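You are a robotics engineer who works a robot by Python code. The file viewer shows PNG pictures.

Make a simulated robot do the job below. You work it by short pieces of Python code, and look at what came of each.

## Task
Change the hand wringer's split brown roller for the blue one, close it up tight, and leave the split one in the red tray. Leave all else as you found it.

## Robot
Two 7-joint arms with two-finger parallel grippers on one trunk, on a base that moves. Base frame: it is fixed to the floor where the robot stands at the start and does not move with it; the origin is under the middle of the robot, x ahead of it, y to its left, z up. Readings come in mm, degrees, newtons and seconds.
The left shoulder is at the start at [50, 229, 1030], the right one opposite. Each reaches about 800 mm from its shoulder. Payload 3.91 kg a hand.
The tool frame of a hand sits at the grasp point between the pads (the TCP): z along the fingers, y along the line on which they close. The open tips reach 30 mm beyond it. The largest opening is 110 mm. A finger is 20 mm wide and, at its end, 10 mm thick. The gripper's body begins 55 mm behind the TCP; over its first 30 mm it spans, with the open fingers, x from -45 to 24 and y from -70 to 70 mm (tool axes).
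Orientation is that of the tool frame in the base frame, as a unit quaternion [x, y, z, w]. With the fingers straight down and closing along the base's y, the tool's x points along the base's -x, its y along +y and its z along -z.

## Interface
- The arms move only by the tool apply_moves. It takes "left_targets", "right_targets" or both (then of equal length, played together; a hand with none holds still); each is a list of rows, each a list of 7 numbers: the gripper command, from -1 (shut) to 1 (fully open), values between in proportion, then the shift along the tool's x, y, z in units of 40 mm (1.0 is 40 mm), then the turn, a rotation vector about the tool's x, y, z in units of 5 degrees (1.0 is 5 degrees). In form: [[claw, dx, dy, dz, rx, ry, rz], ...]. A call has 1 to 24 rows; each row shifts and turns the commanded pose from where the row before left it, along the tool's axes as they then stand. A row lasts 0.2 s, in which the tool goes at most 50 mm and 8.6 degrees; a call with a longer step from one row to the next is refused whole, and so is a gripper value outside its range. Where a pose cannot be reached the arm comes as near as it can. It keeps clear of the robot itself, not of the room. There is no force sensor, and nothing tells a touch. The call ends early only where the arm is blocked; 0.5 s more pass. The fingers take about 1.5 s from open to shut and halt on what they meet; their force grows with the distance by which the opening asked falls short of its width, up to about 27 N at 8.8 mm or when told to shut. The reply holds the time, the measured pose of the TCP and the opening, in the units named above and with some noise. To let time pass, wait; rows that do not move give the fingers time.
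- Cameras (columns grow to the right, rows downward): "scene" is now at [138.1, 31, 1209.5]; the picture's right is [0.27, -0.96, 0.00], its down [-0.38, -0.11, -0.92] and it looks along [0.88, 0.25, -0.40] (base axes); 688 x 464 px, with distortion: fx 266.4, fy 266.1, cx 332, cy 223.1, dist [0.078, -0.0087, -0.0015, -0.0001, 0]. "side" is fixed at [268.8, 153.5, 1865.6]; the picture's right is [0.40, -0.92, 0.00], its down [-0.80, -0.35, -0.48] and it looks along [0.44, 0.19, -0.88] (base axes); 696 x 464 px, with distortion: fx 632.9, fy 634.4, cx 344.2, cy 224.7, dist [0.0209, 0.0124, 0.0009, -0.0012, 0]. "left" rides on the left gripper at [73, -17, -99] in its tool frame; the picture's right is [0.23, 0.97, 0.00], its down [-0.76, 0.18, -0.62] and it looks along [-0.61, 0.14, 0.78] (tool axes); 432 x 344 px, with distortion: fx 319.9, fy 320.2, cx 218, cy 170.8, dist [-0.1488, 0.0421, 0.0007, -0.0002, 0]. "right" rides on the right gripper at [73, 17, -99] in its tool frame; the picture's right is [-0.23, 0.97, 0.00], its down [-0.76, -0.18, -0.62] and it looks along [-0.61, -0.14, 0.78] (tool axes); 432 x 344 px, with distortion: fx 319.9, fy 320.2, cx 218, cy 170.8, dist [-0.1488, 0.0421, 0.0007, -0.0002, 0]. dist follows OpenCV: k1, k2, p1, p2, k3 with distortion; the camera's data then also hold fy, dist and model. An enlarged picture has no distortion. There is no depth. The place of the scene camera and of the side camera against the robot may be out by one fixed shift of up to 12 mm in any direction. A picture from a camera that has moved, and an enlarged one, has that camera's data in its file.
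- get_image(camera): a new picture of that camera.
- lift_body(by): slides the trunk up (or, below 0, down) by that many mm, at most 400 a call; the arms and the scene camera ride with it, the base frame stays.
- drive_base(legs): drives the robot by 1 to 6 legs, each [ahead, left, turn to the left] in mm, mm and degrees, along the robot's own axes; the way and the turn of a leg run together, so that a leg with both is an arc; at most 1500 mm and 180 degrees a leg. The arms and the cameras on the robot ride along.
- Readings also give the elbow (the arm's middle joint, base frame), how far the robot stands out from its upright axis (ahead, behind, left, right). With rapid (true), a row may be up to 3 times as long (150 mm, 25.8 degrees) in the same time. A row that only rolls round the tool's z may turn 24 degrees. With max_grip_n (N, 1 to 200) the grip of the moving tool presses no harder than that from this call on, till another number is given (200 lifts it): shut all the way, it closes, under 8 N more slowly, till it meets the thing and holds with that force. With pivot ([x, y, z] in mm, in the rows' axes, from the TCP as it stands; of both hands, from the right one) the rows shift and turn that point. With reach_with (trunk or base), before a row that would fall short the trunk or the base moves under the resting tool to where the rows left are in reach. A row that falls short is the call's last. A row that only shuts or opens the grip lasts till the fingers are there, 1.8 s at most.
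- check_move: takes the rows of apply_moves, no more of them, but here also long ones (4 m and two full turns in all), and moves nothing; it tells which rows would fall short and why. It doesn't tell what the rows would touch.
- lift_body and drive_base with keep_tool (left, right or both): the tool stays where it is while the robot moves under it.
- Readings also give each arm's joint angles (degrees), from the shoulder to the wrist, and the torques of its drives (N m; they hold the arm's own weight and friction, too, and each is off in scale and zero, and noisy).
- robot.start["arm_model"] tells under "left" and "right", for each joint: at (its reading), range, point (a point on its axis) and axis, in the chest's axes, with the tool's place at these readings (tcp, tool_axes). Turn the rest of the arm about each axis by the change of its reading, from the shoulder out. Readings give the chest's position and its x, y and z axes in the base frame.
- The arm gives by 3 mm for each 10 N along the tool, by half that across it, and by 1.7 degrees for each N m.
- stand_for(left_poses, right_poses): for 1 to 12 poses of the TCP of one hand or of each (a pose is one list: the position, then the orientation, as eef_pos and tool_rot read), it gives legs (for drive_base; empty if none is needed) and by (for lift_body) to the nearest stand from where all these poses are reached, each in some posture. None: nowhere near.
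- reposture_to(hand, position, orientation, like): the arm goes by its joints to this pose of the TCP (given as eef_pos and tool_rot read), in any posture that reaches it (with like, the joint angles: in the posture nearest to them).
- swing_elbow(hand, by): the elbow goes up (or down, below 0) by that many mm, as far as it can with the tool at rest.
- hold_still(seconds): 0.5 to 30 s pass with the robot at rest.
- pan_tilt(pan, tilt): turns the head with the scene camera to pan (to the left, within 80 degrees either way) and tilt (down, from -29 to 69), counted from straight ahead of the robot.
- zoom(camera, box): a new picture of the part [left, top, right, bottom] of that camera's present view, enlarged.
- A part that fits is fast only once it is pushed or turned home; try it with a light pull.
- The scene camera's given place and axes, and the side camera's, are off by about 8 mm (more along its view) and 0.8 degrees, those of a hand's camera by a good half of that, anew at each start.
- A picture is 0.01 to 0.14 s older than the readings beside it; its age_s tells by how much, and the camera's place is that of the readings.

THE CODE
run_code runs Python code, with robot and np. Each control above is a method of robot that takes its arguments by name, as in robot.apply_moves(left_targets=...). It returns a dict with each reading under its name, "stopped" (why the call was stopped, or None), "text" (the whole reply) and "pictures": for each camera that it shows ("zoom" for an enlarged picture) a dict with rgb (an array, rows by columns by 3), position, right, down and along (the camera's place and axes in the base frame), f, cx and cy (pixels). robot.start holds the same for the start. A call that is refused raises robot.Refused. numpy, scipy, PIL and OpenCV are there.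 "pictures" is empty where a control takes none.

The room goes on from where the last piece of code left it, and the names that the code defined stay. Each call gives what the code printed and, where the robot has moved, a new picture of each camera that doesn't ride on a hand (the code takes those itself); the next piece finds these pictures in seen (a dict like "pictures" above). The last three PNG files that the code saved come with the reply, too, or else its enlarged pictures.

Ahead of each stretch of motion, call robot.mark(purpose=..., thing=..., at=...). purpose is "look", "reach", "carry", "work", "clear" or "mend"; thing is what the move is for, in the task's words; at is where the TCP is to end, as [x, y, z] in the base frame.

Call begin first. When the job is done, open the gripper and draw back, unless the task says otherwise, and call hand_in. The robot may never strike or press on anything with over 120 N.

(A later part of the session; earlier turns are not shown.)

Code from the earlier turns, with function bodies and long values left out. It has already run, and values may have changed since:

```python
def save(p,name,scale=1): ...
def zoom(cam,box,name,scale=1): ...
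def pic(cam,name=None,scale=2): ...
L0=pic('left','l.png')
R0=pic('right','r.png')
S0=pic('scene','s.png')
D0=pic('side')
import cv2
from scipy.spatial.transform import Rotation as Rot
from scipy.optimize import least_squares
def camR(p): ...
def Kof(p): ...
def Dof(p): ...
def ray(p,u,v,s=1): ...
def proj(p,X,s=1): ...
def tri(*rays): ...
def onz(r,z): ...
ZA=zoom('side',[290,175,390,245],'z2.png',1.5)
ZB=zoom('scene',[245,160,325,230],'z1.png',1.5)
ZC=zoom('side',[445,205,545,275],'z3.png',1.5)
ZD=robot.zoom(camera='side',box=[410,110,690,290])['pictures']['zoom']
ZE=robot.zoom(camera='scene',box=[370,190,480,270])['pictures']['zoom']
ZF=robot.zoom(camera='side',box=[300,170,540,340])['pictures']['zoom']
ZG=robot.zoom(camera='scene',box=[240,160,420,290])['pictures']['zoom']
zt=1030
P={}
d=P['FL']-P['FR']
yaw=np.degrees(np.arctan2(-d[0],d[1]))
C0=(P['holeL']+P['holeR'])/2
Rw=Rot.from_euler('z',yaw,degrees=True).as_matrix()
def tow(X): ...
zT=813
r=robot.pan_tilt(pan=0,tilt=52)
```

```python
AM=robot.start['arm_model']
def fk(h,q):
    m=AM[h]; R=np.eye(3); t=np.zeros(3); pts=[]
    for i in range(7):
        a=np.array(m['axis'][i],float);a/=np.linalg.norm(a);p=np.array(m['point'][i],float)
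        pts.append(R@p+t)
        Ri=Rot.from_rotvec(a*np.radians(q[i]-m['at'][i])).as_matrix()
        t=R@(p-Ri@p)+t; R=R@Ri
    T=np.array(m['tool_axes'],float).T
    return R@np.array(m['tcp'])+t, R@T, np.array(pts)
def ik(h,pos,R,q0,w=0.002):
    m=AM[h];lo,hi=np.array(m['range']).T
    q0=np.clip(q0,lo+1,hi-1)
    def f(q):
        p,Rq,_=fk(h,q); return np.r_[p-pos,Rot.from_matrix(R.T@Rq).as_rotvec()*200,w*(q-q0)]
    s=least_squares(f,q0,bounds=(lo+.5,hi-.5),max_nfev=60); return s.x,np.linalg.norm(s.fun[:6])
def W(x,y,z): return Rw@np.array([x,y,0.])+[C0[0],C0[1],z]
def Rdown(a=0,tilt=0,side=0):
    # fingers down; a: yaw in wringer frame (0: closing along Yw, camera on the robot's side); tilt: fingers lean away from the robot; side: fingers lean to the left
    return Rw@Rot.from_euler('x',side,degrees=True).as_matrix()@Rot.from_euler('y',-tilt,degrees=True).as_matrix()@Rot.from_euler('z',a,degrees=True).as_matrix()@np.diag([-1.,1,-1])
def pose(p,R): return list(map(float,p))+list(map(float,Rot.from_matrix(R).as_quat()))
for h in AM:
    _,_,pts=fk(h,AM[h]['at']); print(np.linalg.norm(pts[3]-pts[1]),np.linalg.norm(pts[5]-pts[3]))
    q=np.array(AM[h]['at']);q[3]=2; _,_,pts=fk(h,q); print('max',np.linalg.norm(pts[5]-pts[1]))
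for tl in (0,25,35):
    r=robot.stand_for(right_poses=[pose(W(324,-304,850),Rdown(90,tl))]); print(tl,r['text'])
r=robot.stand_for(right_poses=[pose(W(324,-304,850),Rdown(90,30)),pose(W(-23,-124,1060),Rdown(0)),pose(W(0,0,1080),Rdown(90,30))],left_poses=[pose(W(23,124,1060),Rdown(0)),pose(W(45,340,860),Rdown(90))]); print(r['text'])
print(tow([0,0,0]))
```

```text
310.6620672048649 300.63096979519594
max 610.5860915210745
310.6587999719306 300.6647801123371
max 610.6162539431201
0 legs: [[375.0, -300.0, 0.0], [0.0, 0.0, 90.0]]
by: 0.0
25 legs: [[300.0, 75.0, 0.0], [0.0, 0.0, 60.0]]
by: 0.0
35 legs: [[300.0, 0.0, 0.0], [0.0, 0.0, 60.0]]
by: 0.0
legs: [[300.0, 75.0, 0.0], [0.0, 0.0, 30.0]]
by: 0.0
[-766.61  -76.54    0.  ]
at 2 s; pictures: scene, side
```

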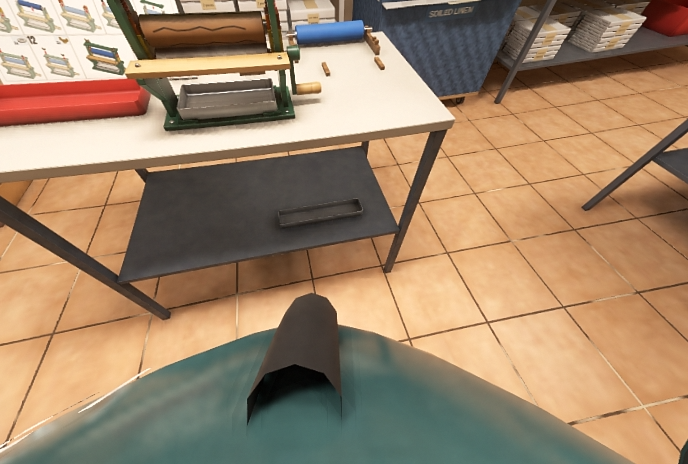

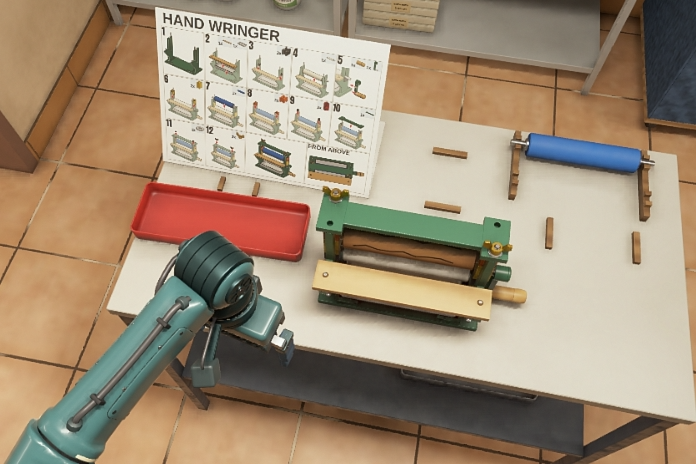

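```python
res=[]
for x in (60,100,130,160,200,240):
  for y in (-250,-100):
    r=robot.stand_for(right_poses=[pose(W(x,y-229,850),Rdown(90))],left_poses=[pose(W(min(x,160),y+229,850),Rdown(90))])
    legs=r.get('legs')
    if legs:
        p=tow([legs[0][0],legs[0][1],0]); hd=sum(l[2] for l in legs)
        print(x,y,legs,p,hd-yaw,r.get('by'))
    else: print(x,y,r['text'])
```

```text
60 -250 [[300.0, 0.0, 0.0], [0.0, 0.0, 15.0]] [-473.69 -141.32    0.  ] 2.529445882588691 0.0
60 -100 [[300.0, 75.0, 0.0], [0.0, 0.0, 15.0]] [-457.49  -68.09    0.  ] 2.529445882588691 0.0
100 -250 [[300.0, 0.0, 0.0], [0.0, 0.0, 15.0]] [-473.69 -141.32    0.  ] 2.529445882588691 0.0
100 -100 [[300.0, 75.0, 0.0], [0.0, 0.0, 15.0]] [-457.49  -68.09    0.  ] 2.529445882588691 0.0
130 -250 [[300.0, 0.0, 0.0], [0.0, 0.0, 15.0]] [-473.69 -141.32    0.  ] 2.529445882588691 0.0
130 -100 [[300.0, 75.0, 0.0], [0.0, 0.0, 15.0]] [-457.49  -68.09    0.  ] 2.529445882588691 0.0
160 -250 legs: None
by: None
160 -100 [[300.0, 75.0, 0.0], [0.0, 0.0, 15.0]] [-457.49  -68.09    0.  ] 2.529445882588691 0.0
200 -250 legs: None
by: None
200 -100 legs: None
by: None
240 -250 legs: None
by: None
240 -100 legs: None
by: None
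at 2 s; pictures: scene, side
```

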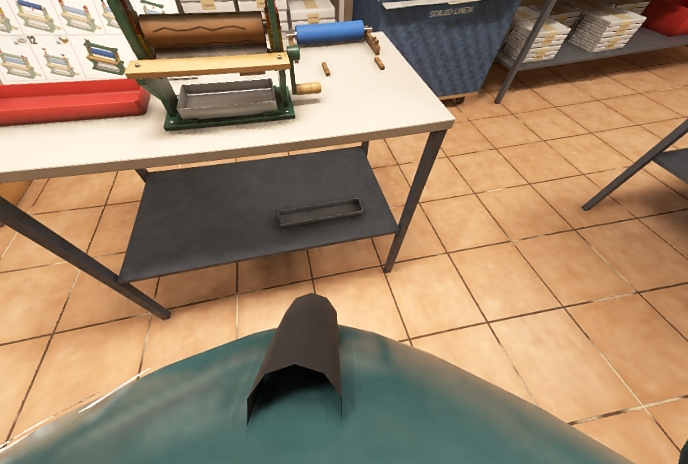

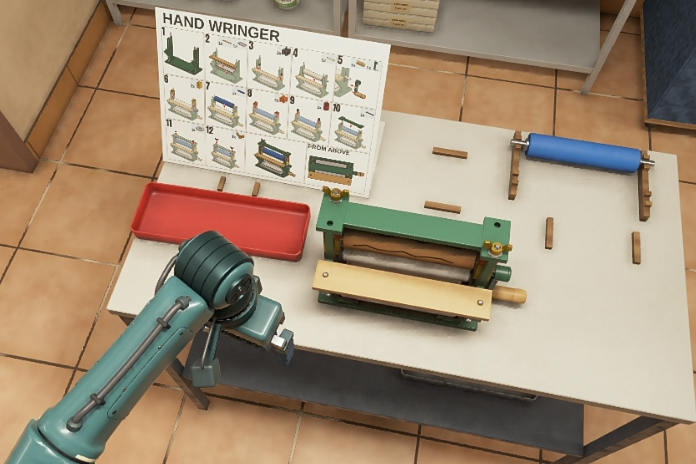

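```python
tgt=W(-470,-85,0)[:2]; th=np.radians(30)
V=np.array([[np.sin(th),-(1-np.cos(th))],[1-np.cos(th),np.sin(th)]])/th
leg=np.linalg.solve(V,tgt); print(tgt,leg)
robot.mark(purpose='reach',thing='hand wringer',at=[548,185,1265])
r=robot.lift_body(by=100); print(r['stopped'])
r=robot.drive_base(legs=[[float(leg[0]),float(leg[1]),30.]]); print(r['text'])
r=robot.pan_tilt(pan=-12,tilt=42); ST=r; print(r['text'])
```

```text
[291.44  55.79] [299.35 -21.79]
None
time: 5.7
left_eef_pos: [504.5, 608.5, 1202.0]
left_tool_rot: [-0.263, 0.965, 0.0, 0.0]
left_width: 110.2
left_joint angles: [-29.2, 136.6, 39.9, 74.9, 128.2, -100.1, 16.0]
left_joint torques: [10.82, 6.28, 5.01, -3.29, 0.04, 0.0, 0.05]
left_elbow: [225.6, 520.1, 1328.7]
right_eef_pos: [547.8, 188.5, 1263.3]
right_tool_rot: [-0.264, 0.965, 0.001, 0.0]
right_width: 109.9
right_joint angles: [127.1, 13.9, -69.0, 91.4, 130.7, -114.0, 93.5]
right_joint torques: [10.88, 1.29, 2.9, -3.5, -0.01, 0.07, 0.04]
right_elbow: [686.7, -40.2, 1320.3]
trunk travel left (down, up): [-350.0, 153.0]
robot x, y, heading: [296.5, 59.4, 30.6]
stands out: [509.0, 295.0, 504.0, 350.0]
chest position: [291.5, 55.9, 1130.4]
chest axes: [[0.8612, 0.5083, -0.0002], [-0.5083, 0.8612, -0.0001], [0.0001, 0.0002, 1.0]]
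head pan, tilt: [-0.1, 52.0]
time: 6.9
left_eef_pos: [504.7, 608.6, 1202.2]
left_tool_rot: [-0.263, 0.965, 0.0, 0.0]
left_width: 110.2
left_joint angles: [-29.2, 136.6, 39.9, 74.9, 128.2, -100.1, 16.0]
left_joint torques: [10.59, 5.88, 5.06, -3.29, 0.05, -0.01, 0.07]
left_elbow: [225.6, 520.1, 1328.7]
right_eef_pos: [548.2, 188.6, 1263.4]
right_tool_rot: [-0.264, 0.965, 0.001, 0.0]
right_width: 109.9
right_joint angles: [127.1, 13.9, -69.0, 91.4, 130.7, -114.0, 93.5]
right_joint torques: [10.46, 0.35, 2.77, -3.59, 0.02, 0.08, 0.04]
right_elbow: [686.7, -40.2, 1320.3]
trunk travel left (down, up): [-350.0, 153.0]
robot x, y, heading: [297.0, 59.6, 30.6]
stands out: [509.0, 295.0, 504.0, 350.0]
chest position: [291.9, 55.9, 1130.4]
chest axes: [[0.861, 0.5086, 0.0], [-0.5086, 0.861, 0.0], [0.0, 0.0, 1.0]]
head pan, tilt: [-12.0, 42.0]
at 7 s; pictures: scene, side
```

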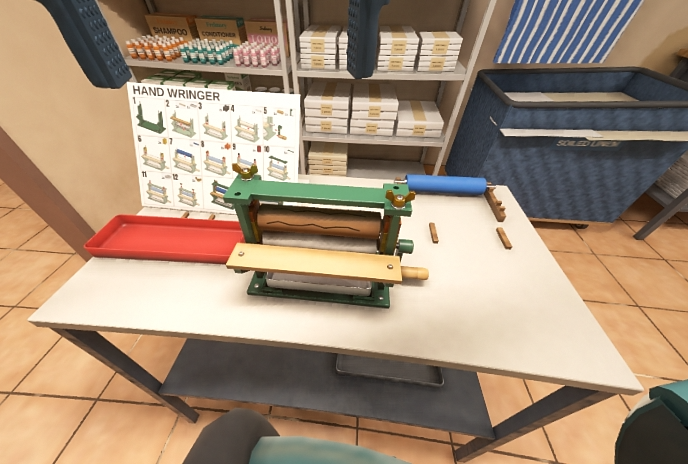

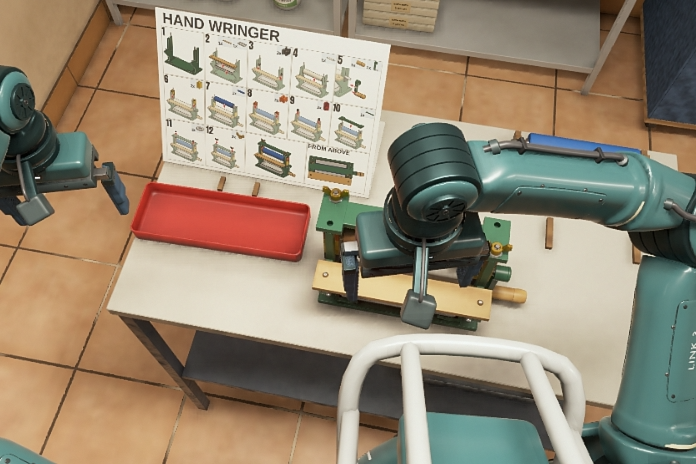

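```python
ZH=zoom('scene',[205,150,320,227],'z1.png',1.5)
ZI=zoom('scene',[340,170,455,247],'z2.png',1.5)
R1=pic('right','r.png',2.5)
S1=pic('scene'); D1=pic('side'); L1=pic('left')
print({k:v for k,v in S1.items() if k!='rgb'})
```

```text
{'position': array([ 412.3,  103.9, 1274.5]), 'right': array([ 0.32, -0.95,  0.  ]), 'down': array([-0.63, -0.21, -0.74]), 'along': array([ 0.7 ,  0.24, -0.67]), 'f': 266.4, 'cx': 332.0, 'cy': 223.1, 'fy': 266.1, 'dist': array([ 0.08, -0.01, -0.  , -0.  ,  0.  ]), 'model': 'radial', 'age_s': 0.043}
at 7 s; pictures: z1.png, z2.png, r.png
```

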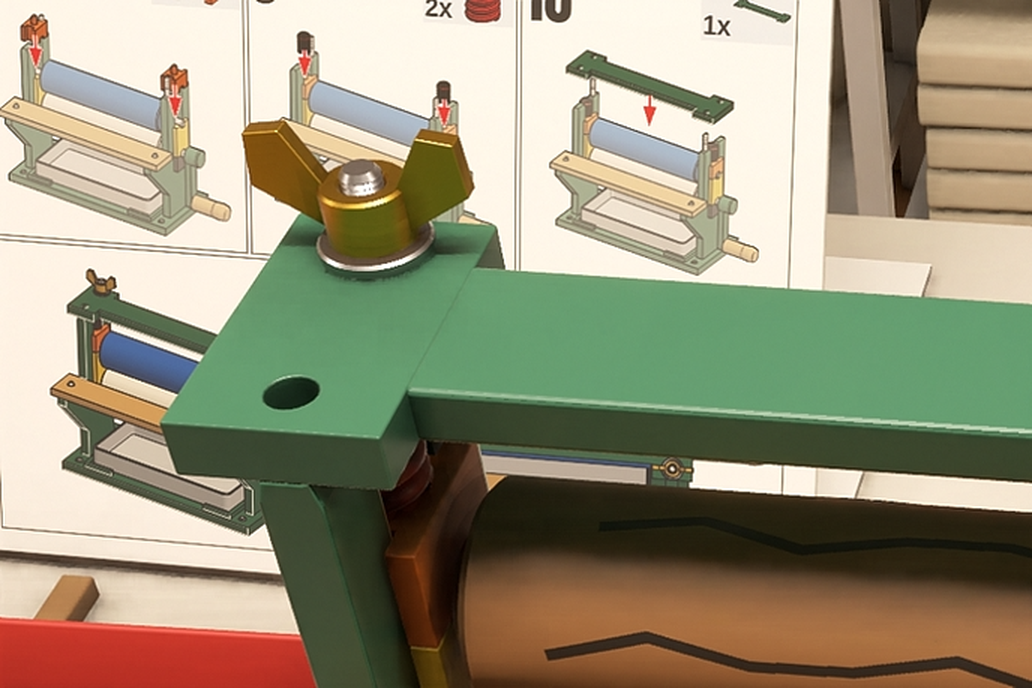

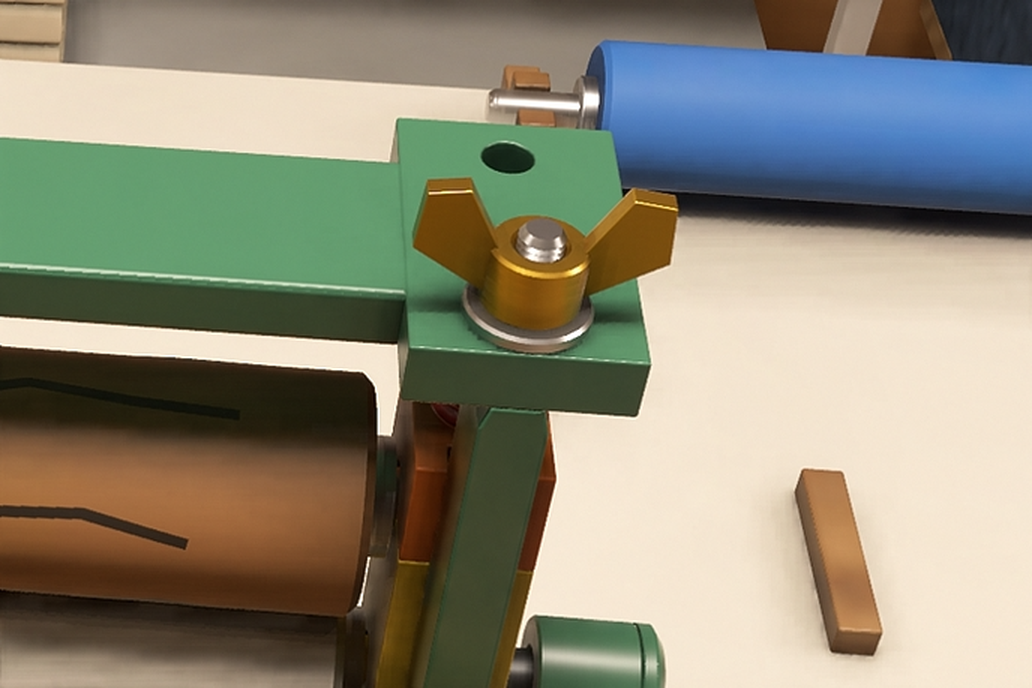

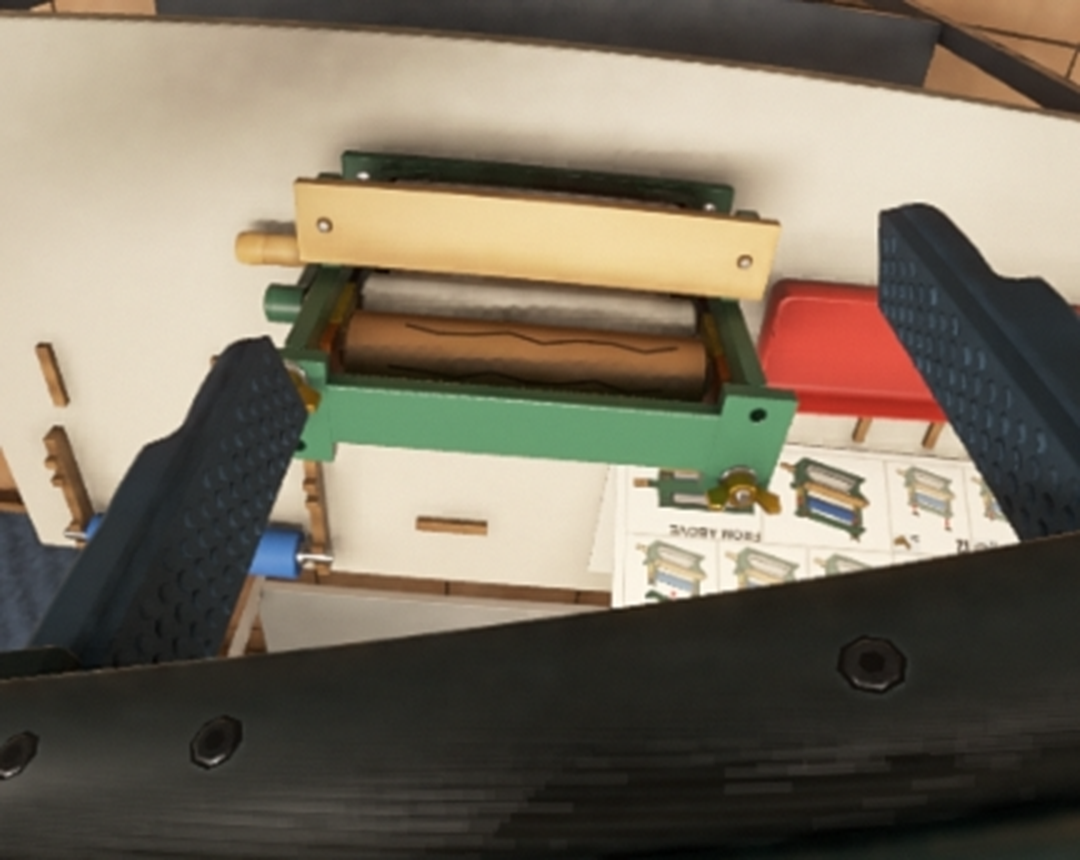

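```python
FR1=zoom('right',[50,120,150,200],'z1.png',2.2)
FR2=zoom('right',[330,70,430,150],'z2.png',2.2)
FS=zoom('side',[60,140,170,230],'z3.png',1.5)
print(FR1['rgb'].shape,FR1['f'])
```

```text
(343, 432, 3) 1287.5
at 7 s; pictures: z1.png, z2.png, z3.png
```

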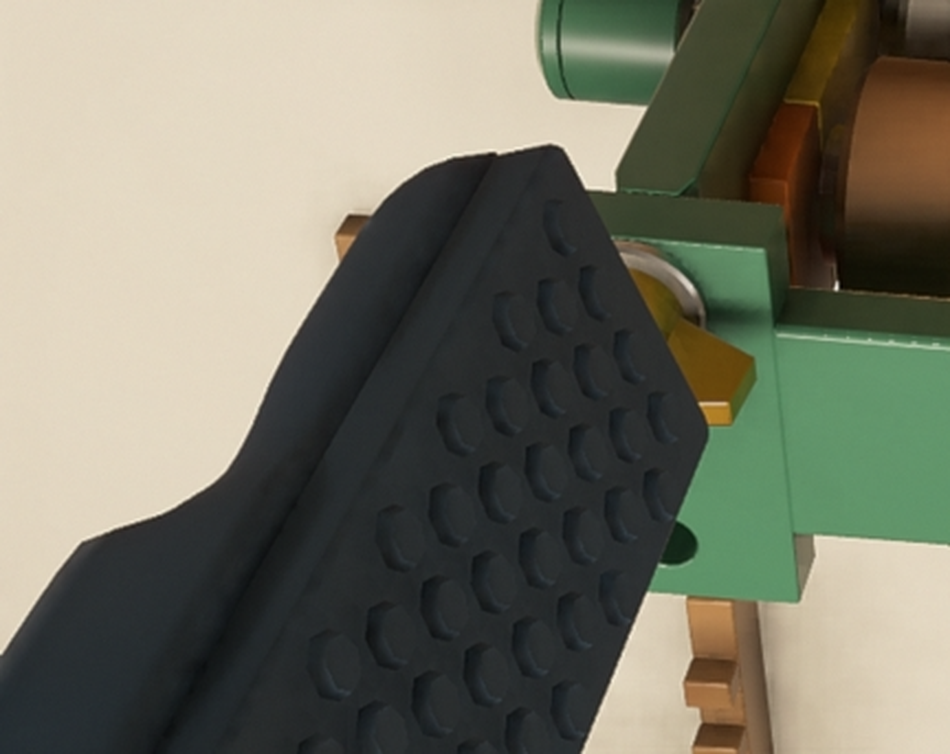

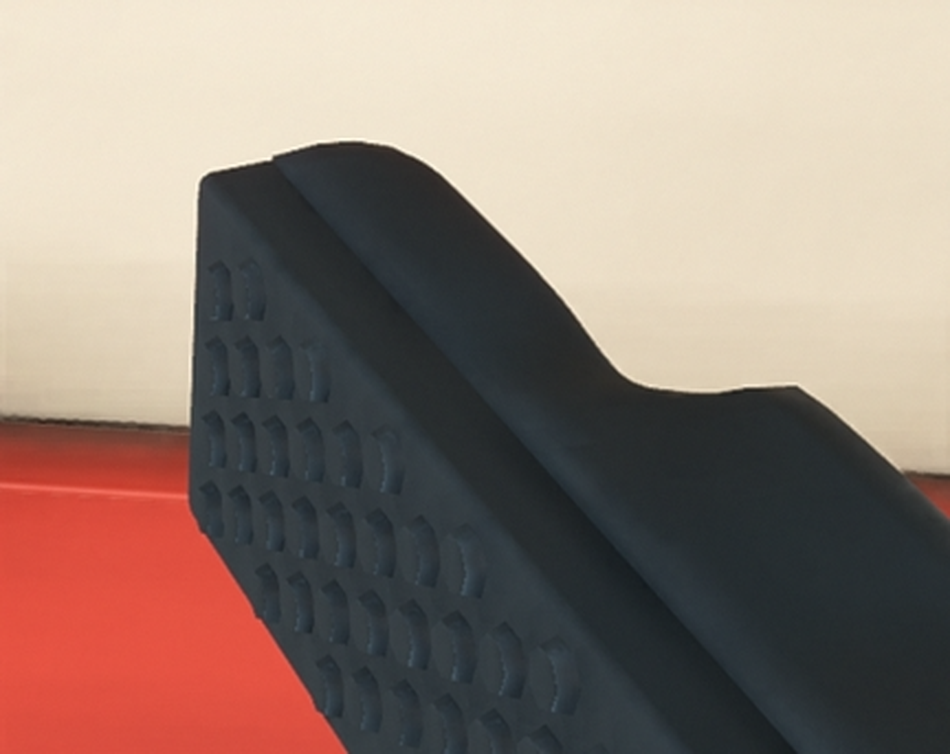

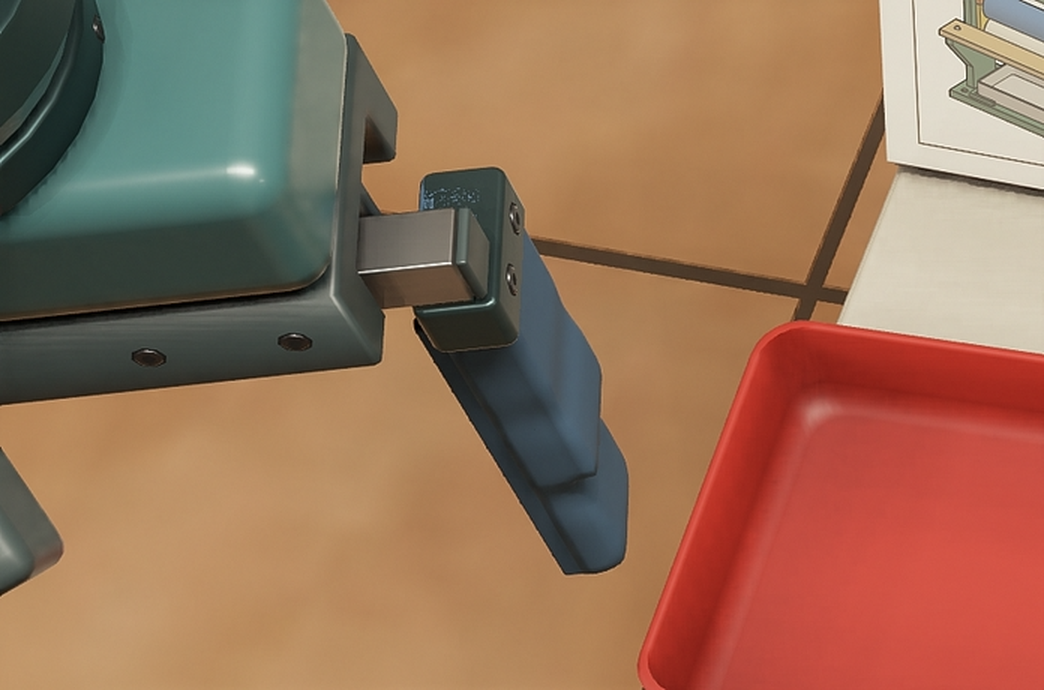

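```python
def tcp(r,h): return np.array(r[h+'_eef_pos'],float),Rot.from_quat(r[h+'_tool_rot']).as_matrix()
for p,r,h in [(R0,robot.start,'right'),(R1,ST,'right'),(L0,robot.start,'left'),(L1,ST,'left')]:
    t,R=tcp(r,h); print(h,R.T@(p['position']-t),Rot.from_matrix(R.T@camR(p).T).as_euler('xyz',degrees=True))
r=robot.get_image(camera='right'); print(r.keys(), r['text'])
for i in range(3):
    print(robot.get_image(camera='right')['pictures']['right']['position'])
for q,p in [((553,141),FR1),((712,432),FR1),((200,176),FR2),((187,508),FR2)]:
    o,d=ray(p,*q,2.2); t,R=tcp(ST,'right'); o=R.T@(o-t); d=R.T@d
    print(o+d*(30-o[2])/d[2])
RA=zoom('right',[255,140,345,212],'z1.png',2.2)
FL1=zoom('left',[30,60,130,140],'z2.png',2.2)
FL2=zoom('left',[285,115,385,195],'z3.png',2.2)
```

```text
right [ 71.3  16.4 -96.1] [-38.51   0.   103.12]
right [ 71.84  16.92 -98.51] [-38.52  -0.07 103.14]
left [  71.3  -18.  -100. ] [-38.58   0.08  76.92]
left [ 73.4  -17.24 -99.  ] [-38.56  -0.05  76.77]
dict_keys(['stopped', 'text', 'taken', 'pictures']) taken
[ 477.8  166.4 1361.9]
[ 477.8  166.4 1361.9]
[ 477.8  166.4 1361.9]
[  6.59 -53.08  30.  ]
[-13.44 -52.81  30.  ]
[ 6.05 61.05 30.  ]
[-13.77  61.02  30.  ]
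at 7 s; pictures: z1.png, z2.png, z3.png
```

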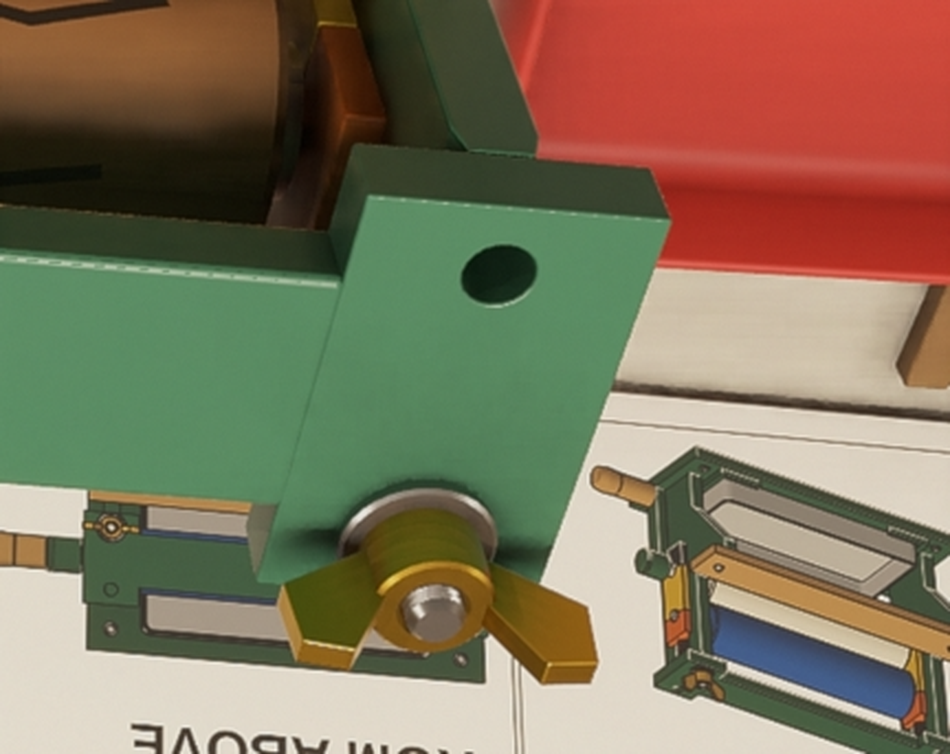

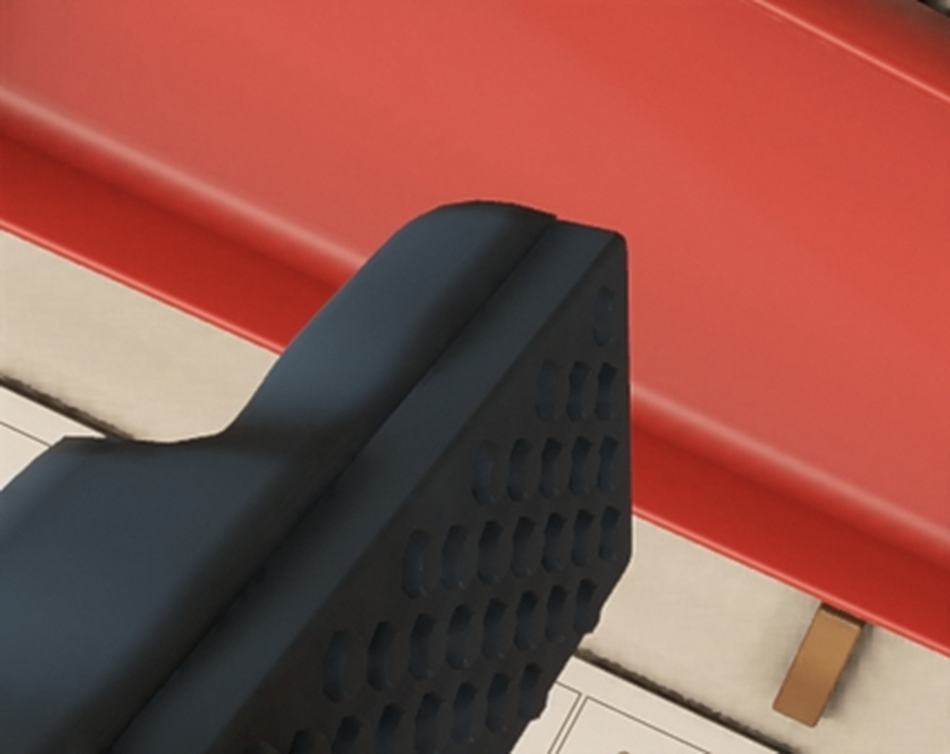

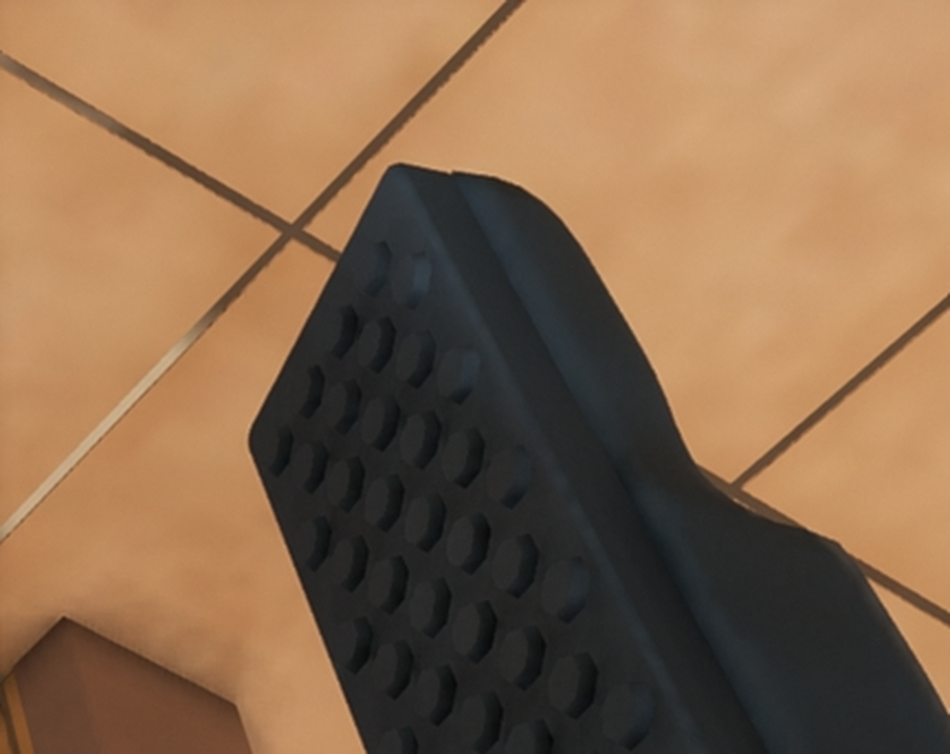

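```python
MNT={'left':(np.array([73.04,-17.04,-99.]),Rot.from_euler('xyz',[-38.53,0,76.87],degrees=True).as_matrix()),
     'right':(np.array([73.04,17.04,-99.]),Rot.from_euler('xyz',[-38.53,0,103.13],degrees=True).as_matrix())}
def camtcp(p,h):
    t,Rm=MNT[h]; R=camR(p).T@Rm.T; return np.array(p['position'])-R@t,R
OBS=[]  # (cam, pos, R, normalized xy, point key or ('tool',tcp,R,local), sigma_rad)
def addobs(cam,p,s,d,sig=1.5):
    for k,q in d.items():
        o,dd=ray(p,*q,s); n=camR(p)@dd
        OBS.append((cam,np.array(p['position'],float),camR(p),n[:2]/n[2],k,sig/(s*p['f'])))
def addfinger(cam,p,s,T,w,d,sig=2):
    for (sx,sy),q in d.items():
        o,dd=ray(p,*q,s); n=camR(p)@dd
        OBS.append((cam,np.array(p['position'],float),camR(p),n[:2]/n[2],('tool',T[0],T[1],sx,sy,w),sig/(s*p['f'])))
addobs('side',ZA,1.5,dict(studL=(478,163),holeL=(421,473),FL=(282,514),FL2=(534,557),BL2=(617,187)))
addobs('side',ZC,1.5,dict(studR=(546,405),holeR=(545,194),BR=(679,157),BR2=(422,115),FR=(647,541),FR2=(382,500)))
addobs('scene',ZB,1.5,dict(studL=(365,170),holeL=(321,287),FL=(229,300),FL2=(391,303),BL2=(458,225)))
addobs('scene',ZH,1.5,dict(studL=(359,168),holeL=(291,392),FL=(160,424),FL2=(380,438),BL2=(497,225)))
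addobs('scene',ZI,1.5,dict(studR=(543,230),holeR=(508,157),BR2=(397,118),BR=(612,131),FR=(651,364),FR2=(408,346),blueL=(490,99)))
addobs('right',RA,2.2,dict(FL=(670,219),FL2=(369,196),holeL=(499,275),studL=(432,620),BL2=(258,581)))
addobs('right',FR1,2.2,dict(FR2=(768,247),BR2=(797,602)))
addobs('side',ZF,1,dict(boardL=(91,283),boardR=(511,358),baseL=(98,337),baseR=(480,406)),1)
addobs('scene',ZG,1,dict(boardL=(111,252),baseL=(131,384),baseR=(470,398)),1)
addobs('right',R1,2.5,dict(boardL=(744,262),boardR=(324,224),baseR=(363,177),baseL=(709,207),blueL=(332,561)),1.5)
addobs('left',L0,2,dict(boardL=(310,381),baseL=(335,289)),1.5)
addobs('right',R0,2,dict(baseR=(650,428)),1.5)
addobs('side',ZD,1.5,dict(blueR=(912,208),blueL=(380,127),tabBR=(995,177)),2)
addobs('scene',ZE,1.5,dict(blueR=(714,204),tabBR=(790,221)),2.5)
addobs('scene',S1,1,dict(boardL=(241,254),boardR=(389,267),baseL=(256,288),baseR=(382,298),tabFL=(27,319),tabFR=(643,389),tabBR=(507,185)),1)
addobs('scene',S0,2,dict(tabFL=(182,588),tabFR=(1108,629)),2)
addobs('side',D0,1,dict(tabFL=(106,309)),1)
TR1=camtcp(R1,'right');TL1=camtcp(L1,'left')
addfinger('right',FR1,2.2,TR1,109.9,{(1,-1):(553,141),(-1,-1):(712,432)})
addfinger('right',FR2,2.2,TR1,109.9,{(1,1):(200,176),(-1,1):(187,508)})
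addfinger('left',FL1,2.2,TL1,110.2,{(1,-1):(627,234),(-1,-1):(633,560)})
addfinger('left',FL2,2.2,TL1,110.2,{(1,1):(394,160),(-1,1):(246,440)})
addfinger('side',FS,1.5,TL1,110.2,{(1,-1):(566,576)},4)
CAMS=['side','scene','left','right']; COR={c:np.zeros(6) for c in CAMS}; PTS={}; EXT=np.zeros(6)
def corpose(cam,pos,R,cor=None,ext=None):
    c=COR[cam] if cor is None else cor; e=EXT if ext is None else ext
    return pos+R.T@c[:3]+(e[:3] if cam=='scene' else 0),Rot.from_rotvec(np.radians(c[3:])).as_matrix()@R
def BA(verbose=True):
    global EXT
    keys=sorted({o[4] for o in OBS if isinstance(o[4],str)})
    keys=[k for k in keys if sum(1 for o in OBS if isinstance(o[4],str) and o[4]==k)>1]
    obs=[o for o in OBS if not isinstance(o[4],str) or o[4] in keys]
    for k in keys:
        if k not in PTS:
            rs=[]
            for o in obs:
                if isinstance(o[4],str) and o[4]==k:
                    d=o[2].T@np.r_[o[3],1]; rs.append((o[1],d/np.linalg.norm(d)))
            PTS[k]=tri(*rs)[0]
    x0=np.concatenate([COR[c] for c in CAMS]+[EXT]+[PTS[k] for k in keys])
    pri=np.r_[[9,9,12,.7,.7,.7],[7,7,10,.7,.7,.7],[3.5,3.5,5,.4,.4,.4],[3.5,3.5,5,.4,.4,.4],[5,5,5,.6,.3,.5]]
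    ki={k:i for i,k in enumerate(keys)}
    def f(x,det=False):
        e=x[24:30]; out=[]
        Rc={c:Rot.from_rotvec(np.radians(x[6*i+3:6*i+6])).as_matrix() for i,c in enumerate(CAMS)}
        for cam,pos,R,n,k,sg in obs:
            i=CAMS.index(cam); p=pos+R.T@x[6*i:6*i+3]+(e[:3] if cam=='scene' else 0)
            if isinstance(k,str): X=x[30+3*ki[k]:33+3*ki[k]]; fl=.25
            else: X=k[1]+k[2]@np.array([k[3]*(10+e[4]),k[4]*(k[5]/2+e[3]),30+e[5]]); fl=.1 if cam in MNT else .4
            v=Rc[cam]@R@(X-p); r=v[:2]/v[2]-n
            out.append(r*v[2] if det else r/np.hypot(sg,fl/v[2]))
        if det: return out
        return np.r_[np.ravel(out),x[:30]/pri]
    s=least_squares(f,x0,loss='soft_l1',f_scale=2,x_scale='jac',max_nfev=30); x=s.x
    for i,c in enumerate(CAMS): COR[c]=x[6*i:6*i+6]
    EXT=x[24:30]
    for k in keys: PTS[k]=x[30+3*ki[k]:33+3*ki[k]]
    cov=np.linalg.pinv(s.jac.T@s.jac); sd=np.sqrt(np.diag(cov))
    if verbose:
        print('cost',s.cost,len(obs))
        for i,c in enumerate(CAMS): print(c,COR[c],'+-',sd[6*i:6*i+6])
        print('ext',EXT)
        for k in keys: print(k,PTS[k],'w',tow(PTS[k]),'+-',sd[30+3*ki[k]:33+3*ki[k]])
        for o,r,z in zip(obs,f(x,True),s.fun[:2*len(obs)].reshape(-1,2)):
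            if np.abs(z).max()>2: print('  res',o[0],o[4] if isinstance(o[4],str) else o[4][3:],r,z)
BA()
```

```text
cost 17.869080173685493 74
side [ 5.52  4.16  5.94 -0.26 -0.36 -0.26] +- [2.51 3.41 2.11 0.23 0.16 0.1 ]
scene [ 2.84 -0.45 -1.74  0.57 -0.27 -0.05] +- [4.19 3.6  3.32 0.23 0.08 0.13]
left [ 1.7  -0.19 -3.97  0.32 -0.36  0.03] +- [0.75 0.74 1.32 0.25 0.24 0.09]
right [-3.87 -1.72  3.18 -0.09  0.23  0.25] +- [0.49 0.53 1.23 0.17 0.17 0.07]
ext [ 1.54 -0.65 -2.1   0.63 -0.28 -0.05]
BL2 [ 751.59  340.31 1021.68] w [  40.73   93.44 1021.68] +- [1.58 1.   2.16]
BR [ 803.55   96.77 1021.46] w [  38.88 -155.57 1021.46] +- [2.17 1.07 2.47]
BR2 [ 795.12  135.31 1021.48] w [  38.97 -116.12 1021.48] +- [2.05 0.97 2.39]
FL [ 677.82  364.87 1020.89] w [ -25.99  133.35 1020.89] +- [1.29 0.97 2.09]
FL2 [ 686.23  326.41 1020.91] w [ -26.08   93.99 1020.91] +- [1.32 0.9  2.07]
FR [ 738.74   82.96 1020.3 ] w [ -27.38 -155.06 1020.3 ] +- [2.   1.11 2.57]
FR2 [ 729.06  121.65 1021.53] w [ -28.48 -115.2  1021.53] +- [1.82 0.96 2.45]
baseL [661.77 341.72 815.29] w [-46.66 114.21 815.29] +- [1.87 1.23 2.87]
baseR [715.48  97.99 812.91] w [ -46.85 -135.37  812.91] +- [2.04 1.3  2.66]
blueL [1099.12  134.51  833.94] w [ 335.63 -182.55  833.94] +- [5.93 1.31 5.21]
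blueR [1161.81 -137.95  828.88] w [ 338.   -462.11  828.88] +- [5.21 2.22 4.21]
boardL [648.78 338.23 929.99] w [-60.1  113.61 929.99] +- [1.48 0.98 2.3 ]
boardR [701.26  95.44 928.09] w [ -61.28 -134.79  928.09] +- [3.26 1.29 5.92]
holeL [ 692.55  348.07 1021.26] w [ -15.23  113.77 1021.26] +- [1.34 0.95 2.09]
holeR [ 789.26  113.89 1021.31] w [  28.62 -135.77 1021.31] +- [2.09 1.03 2.45]
studL [ 737.34  357.51 1038.74] w [  30.53  113.31 1038.74] +- [1.5  1.01 2.1 ]
studR [ 743.97  104.44 1039.03] w [ -17.64 -135.22 1039.03] +- [1.93 1.04 2.4 ]
tabBR [1224.13 -182.85  801.33] w [ 389.16 -519.41  801.33] +- [5.85 2.49 4.61]
tabFL [491.09 696.13 798.81] w [-136.78  497.11  798.81] +- [1.91 3.59 4.25]
tabFR [ 706.73 -297.63  793.48] w [-140.82 -519.76  793.48] +- [4.07 4.23 4.64]
at 7 s; pictures: none, as the robot has not moved
```

```python
from scipy.spatial.transform import Slerp
def setframe():
    global C0,Rw,yaw
    C0=(PTS['holeL']+PTS['holeR']+PTS['studL']+PTS['studR'])/4
    d=(PTS['FL']+PTS['holeL']+PTS['studL']+PTS['BL2']+PTS['FL2'])-(PTS['FR']+PTS['holeR']+PTS['studR']+PTS['BR2']+PTS['FR2'])
    yaw=np.degrees(np.arctan2(-d[0],d[1])); Rw=Rot.from_euler('z',yaw,degrees=True).as_matrix(); print(C0,yaw)
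setframe()
def cray(cam,p,u,v,s=1):
    o,d=ray(p,u,v,s); R=camR(p); pos,R2=corpose(cam,o,R); return pos,R2.T@(R@d)
def cproj(cam,p,X,s=1):
    pos,R2=corpose(cam,np.array(p['position'],float),camR(p)); q=dict(p); q['position']=pos; q['right'],q['down'],q['along']=R2
    return proj(q,X,s)
def now(h):
    return camtcp(robot.get_image(camera=h)['pictures'][h],h)
CMD={h:list(now(h)) for h in ('left','right')}; GR={'left':110.,'right':110.}
def gv(w): return float(np.clip(w/55-1,-1,1))
def ang(Ra,Rb): return np.degrees(Rot.from_matrix(Ra.T@Rb).magnitude())
def plan(h,wps,v=40,om=8.0,blend=40,acc=18,vend=None,start=None):
    """wps: list of (pos,R or None,width or None). Returns list of (pos,R,width), one per row, on a blended path."""
    p0,R0_,w0=start if start else (CMD[h][0],CMD[h][1],GR[h])
    Ps=[np.array(p0,float)];Rs=[R0_];Ws=[w0]
    for p,R,w in wps:
        Ps.append(np.array(p,float));Rs.append(Rs[-1] if R is None else R);Ws.append(Ws[-1] if w is None else w)
    Ls=[max(np.linalg.norm(Ps[i+1]-Ps[i]),ang(Rs[i],Rs[i+1])*v/om,1e-3) for i in range(len(Ps)-1)]
    S=np.r_[0,np.cumsum(Ls)]; sl=Slerp(S,Rot.from_matrix(np.array(Rs))); Pa=np.array(Ps)
    lin=lambda s:np.array([np.interp(s,S,Pa[:,k]) for k in range(3)])
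    def at(s):
        for i in range(1,len(Ps)-1):
            b=min(blend,Ls[i-1]/2,Ls[i]/2)
            if abs(s-S[i])<b:
                u=(s-S[i]+b)/(2*b); return (1-u)**2*lin(S[i]-b)+2*u*(1-u)*Ps[i]+u*u*lin(S[i]+b)
        return lin(s)
    ss=np.linspace(0,S[-1],400); ve=min(v,acc*.5) if vend is None else vend
    vv=np.minimum(v,np.minimum(np.sqrt((min(v,acc*.5))**2+2*acc*ss),np.sqrt(ve**2+2*acc*.6*(S[-1]-ss))))
    tt=np.r_[0,np.cumsum(np.diff(ss)/((vv[1:]+vv[:-1])/2))]; n=max(1,int(np.ceil(tt[-1])))
    out=[]
    for k in range(1,n+1):
        s=min(np.interp(tt[-1]*k/n,tt,ss),S[-1]); out.append((at(s),sl(s).as_matrix(),float(np.interp(s,S,Ws))))
    return out
def torows(h,seq,start=None):
    p,R=start if start else CMD[h]; rows=[]
    for q,Q,w in seq:
        d=R.T@(q-p)/40; rv=np.degrees(Rot.from_matrix(R.T@Q).as_rotvec())/5
        d[np.abs(d)<1e-7]=0; rv[np.abs(rv)<1e-7]=0
        rows.append([gv(w)]+[float(x) for x in d]+[float(x) for x in rv]); p,R=q,Q
    return rows
def yawof(R): 
    x=Rw.T@(-R[:,0]); y=Rw.T@R[:,1]; return np.degrees(np.arctan2(-y[0],y[1]))
def report(r,hs):
    for h in hs:
        p,R=now(h); e=Rw.T@(p-CMD[h][0]); er=np.degrees(Rw.T@Rot.from_matrix(R@CMD[h][1].T).as_rotvec())
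        print(h,'w',tow(p),'yaw %.1f'%yawof(R),'err',e,er,'read err',Rw.T@(np.array(r[h+'_eef_pos'])-CMD[h][0]),'width',r[h+'_width'])
        print('   q',r[h+'_joint angles'],'tau',r[h+'_joint torques'],'chest z',r['chest position'][2],'t',r['time'])
def run(left=None,right=None,quiet=False,**kw):
    global ST
    seqs={h:s for h,s in (('left',left),('right',right)) if s}
    n=max(len(s) for s in seqs.values())
    seqs={h:list(s)+[s[-1]]*(n-len(s)) for h,s in seqs.items()}
    nch=int(np.ceil(n/24)); per=int(np.ceil(n/nch))
    for a in range(0,n,per):
        args={h+'_targets':torows(h,s[a:a+per]) for h,s in seqs.items()}
        r=robot.apply_moves(**args,**kw); ST=r
        for h,s in seqs.items():
            q=s[a:a+per][-1]; CMD[h]=[q[0].copy(),q[1].copy()]; GR[h]=q[2]
        if r['stopped']:
            print('STOPPED',r['stopped']); print(r['text']); report(r,seqs); raise RuntimeError('stopped')
    if not quiet: report(r,seqs)
    return r
def check(left=None,right=None):
    args={}
    for h,s in (('left',left),('right',right)):
        if s:
            if len(s)>24: idx=np.unique(np.round(np.linspace(0,len(s)-1,24)).astype(int)); s=[s[i] for i in idx]
            args[h+'_targets']=torows(h,s)
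    if len(args)==2:
        n=max(map(len,args.values()))
        for k in args: args[k]=args[k]+[[args[k][-1][0],0,0,0,0,0,0]]*(n-len(args[k]))
    r=robot.check_move(**args); print(r['text']); return r
sR=tow(PTS['studR']); sL=tow(PTS['studL']); print(sR,sL)
seq=plan('right',[(W(sR[0]-15,sR[1]+10,1130),Rdown(0),62),(W(sR[0],sR[1],1095),None,None)])
print(len(seq)); r=check(right=seq); print(r.keys())
seqL=plan('left',[(W(sL[0]-15,sL[1]+20,1130),Rdown(0),62),(W(sL[0],sL[1],1095),None,None)])
print(len(seqL)); r=check(left=seqL)
```

```text
[ 740.78  230.98 1030.08] 12.001715634268413
[ -23.19 -124.44 1039.03] [  22.94  124.48 1038.74]
9
every row is in reach
dict_keys(['stopped', 'text', 'every row is in reach', 'pictures'])
11
left hand would fall short: row 6, 7, 8, 9, 10, 11 (row 6: joint 2 at its end (1 is at the shoulder); short by 30.0 mm and 2.0 degrees; another posture of the arm reaches the last pose; with reach_with the robot looks for a place from which the rows are in reach)
at 7 s; pictures: scene, side
```

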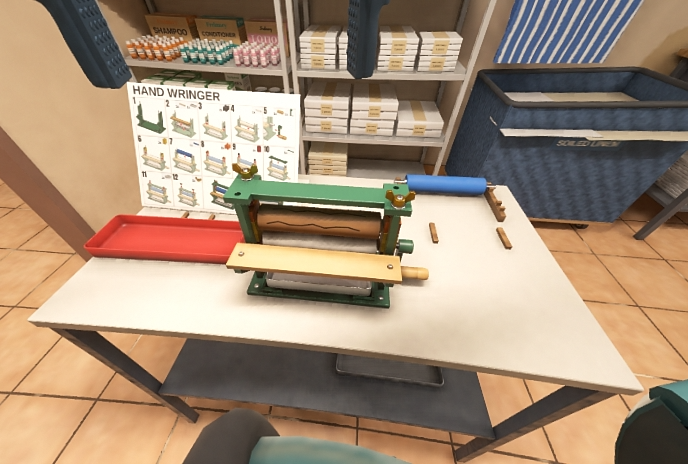

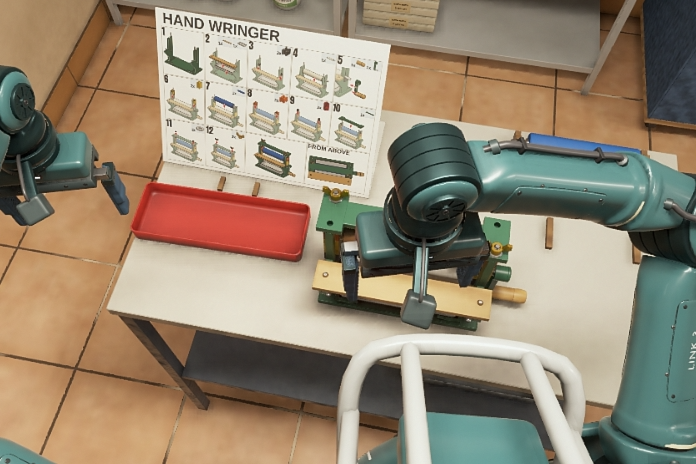

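```python
robot.mark(purpose='reach',thing='right wing nut',at=list(W(sR[0],sR[1],1060)))
r=run(right=seq)
R2=pic('right','r.png',2.5); T2=camtcp(R2,'right')
def zoomat(cam,X,size,name=None,s=None):
    """enlarged picture centred on world point X, size = box width in px"""
    p=robot.get_image(camera=cam)['pictures'][cam]; H,Wd=p['rgb'].shape[:2]
    u,v=cproj(cam,p,X)[0]; hw=size/2; hh=hw*H/Wd
    u=np.clip(u,hw,Wd-hw); v=np.clip(v,hh,H-hh)
    z=robot.zoom(camera=cam,box=[int(u-hw),int(v-hh),int(u+hw),int(v+hh)])['pictures']['zoom']
    z['cam']=cam; z['s']=s or (2.2 if cam in MNT else 1.5)
    if name: save(z,name,z['s'])
    return z
A1=zoomat('right',PTS['studR'],170,'z1.png')
A2=zoomat('scene',PTS['studR']+[0,0,12],110,'z2.png')
```

```text
right w [ -22.43 -124.26 1095.39] yaw 0.1 err [0.76 0.18 0.39] [-0.06  0.02  0.12] read err [ 1.19 -0.29  1.3 ] width 61.6
   q [115.3, 46.2, -92.7, 106.5, 111.4, -100.0, 80.2] tau [12.35, -2.71, 4.27, -2.28, -0.09, 0.06, 0.03] chest z 1130.7 t 9.2
at 9 s; pictures: scene, side, r.png, z1.png, z2.png
```

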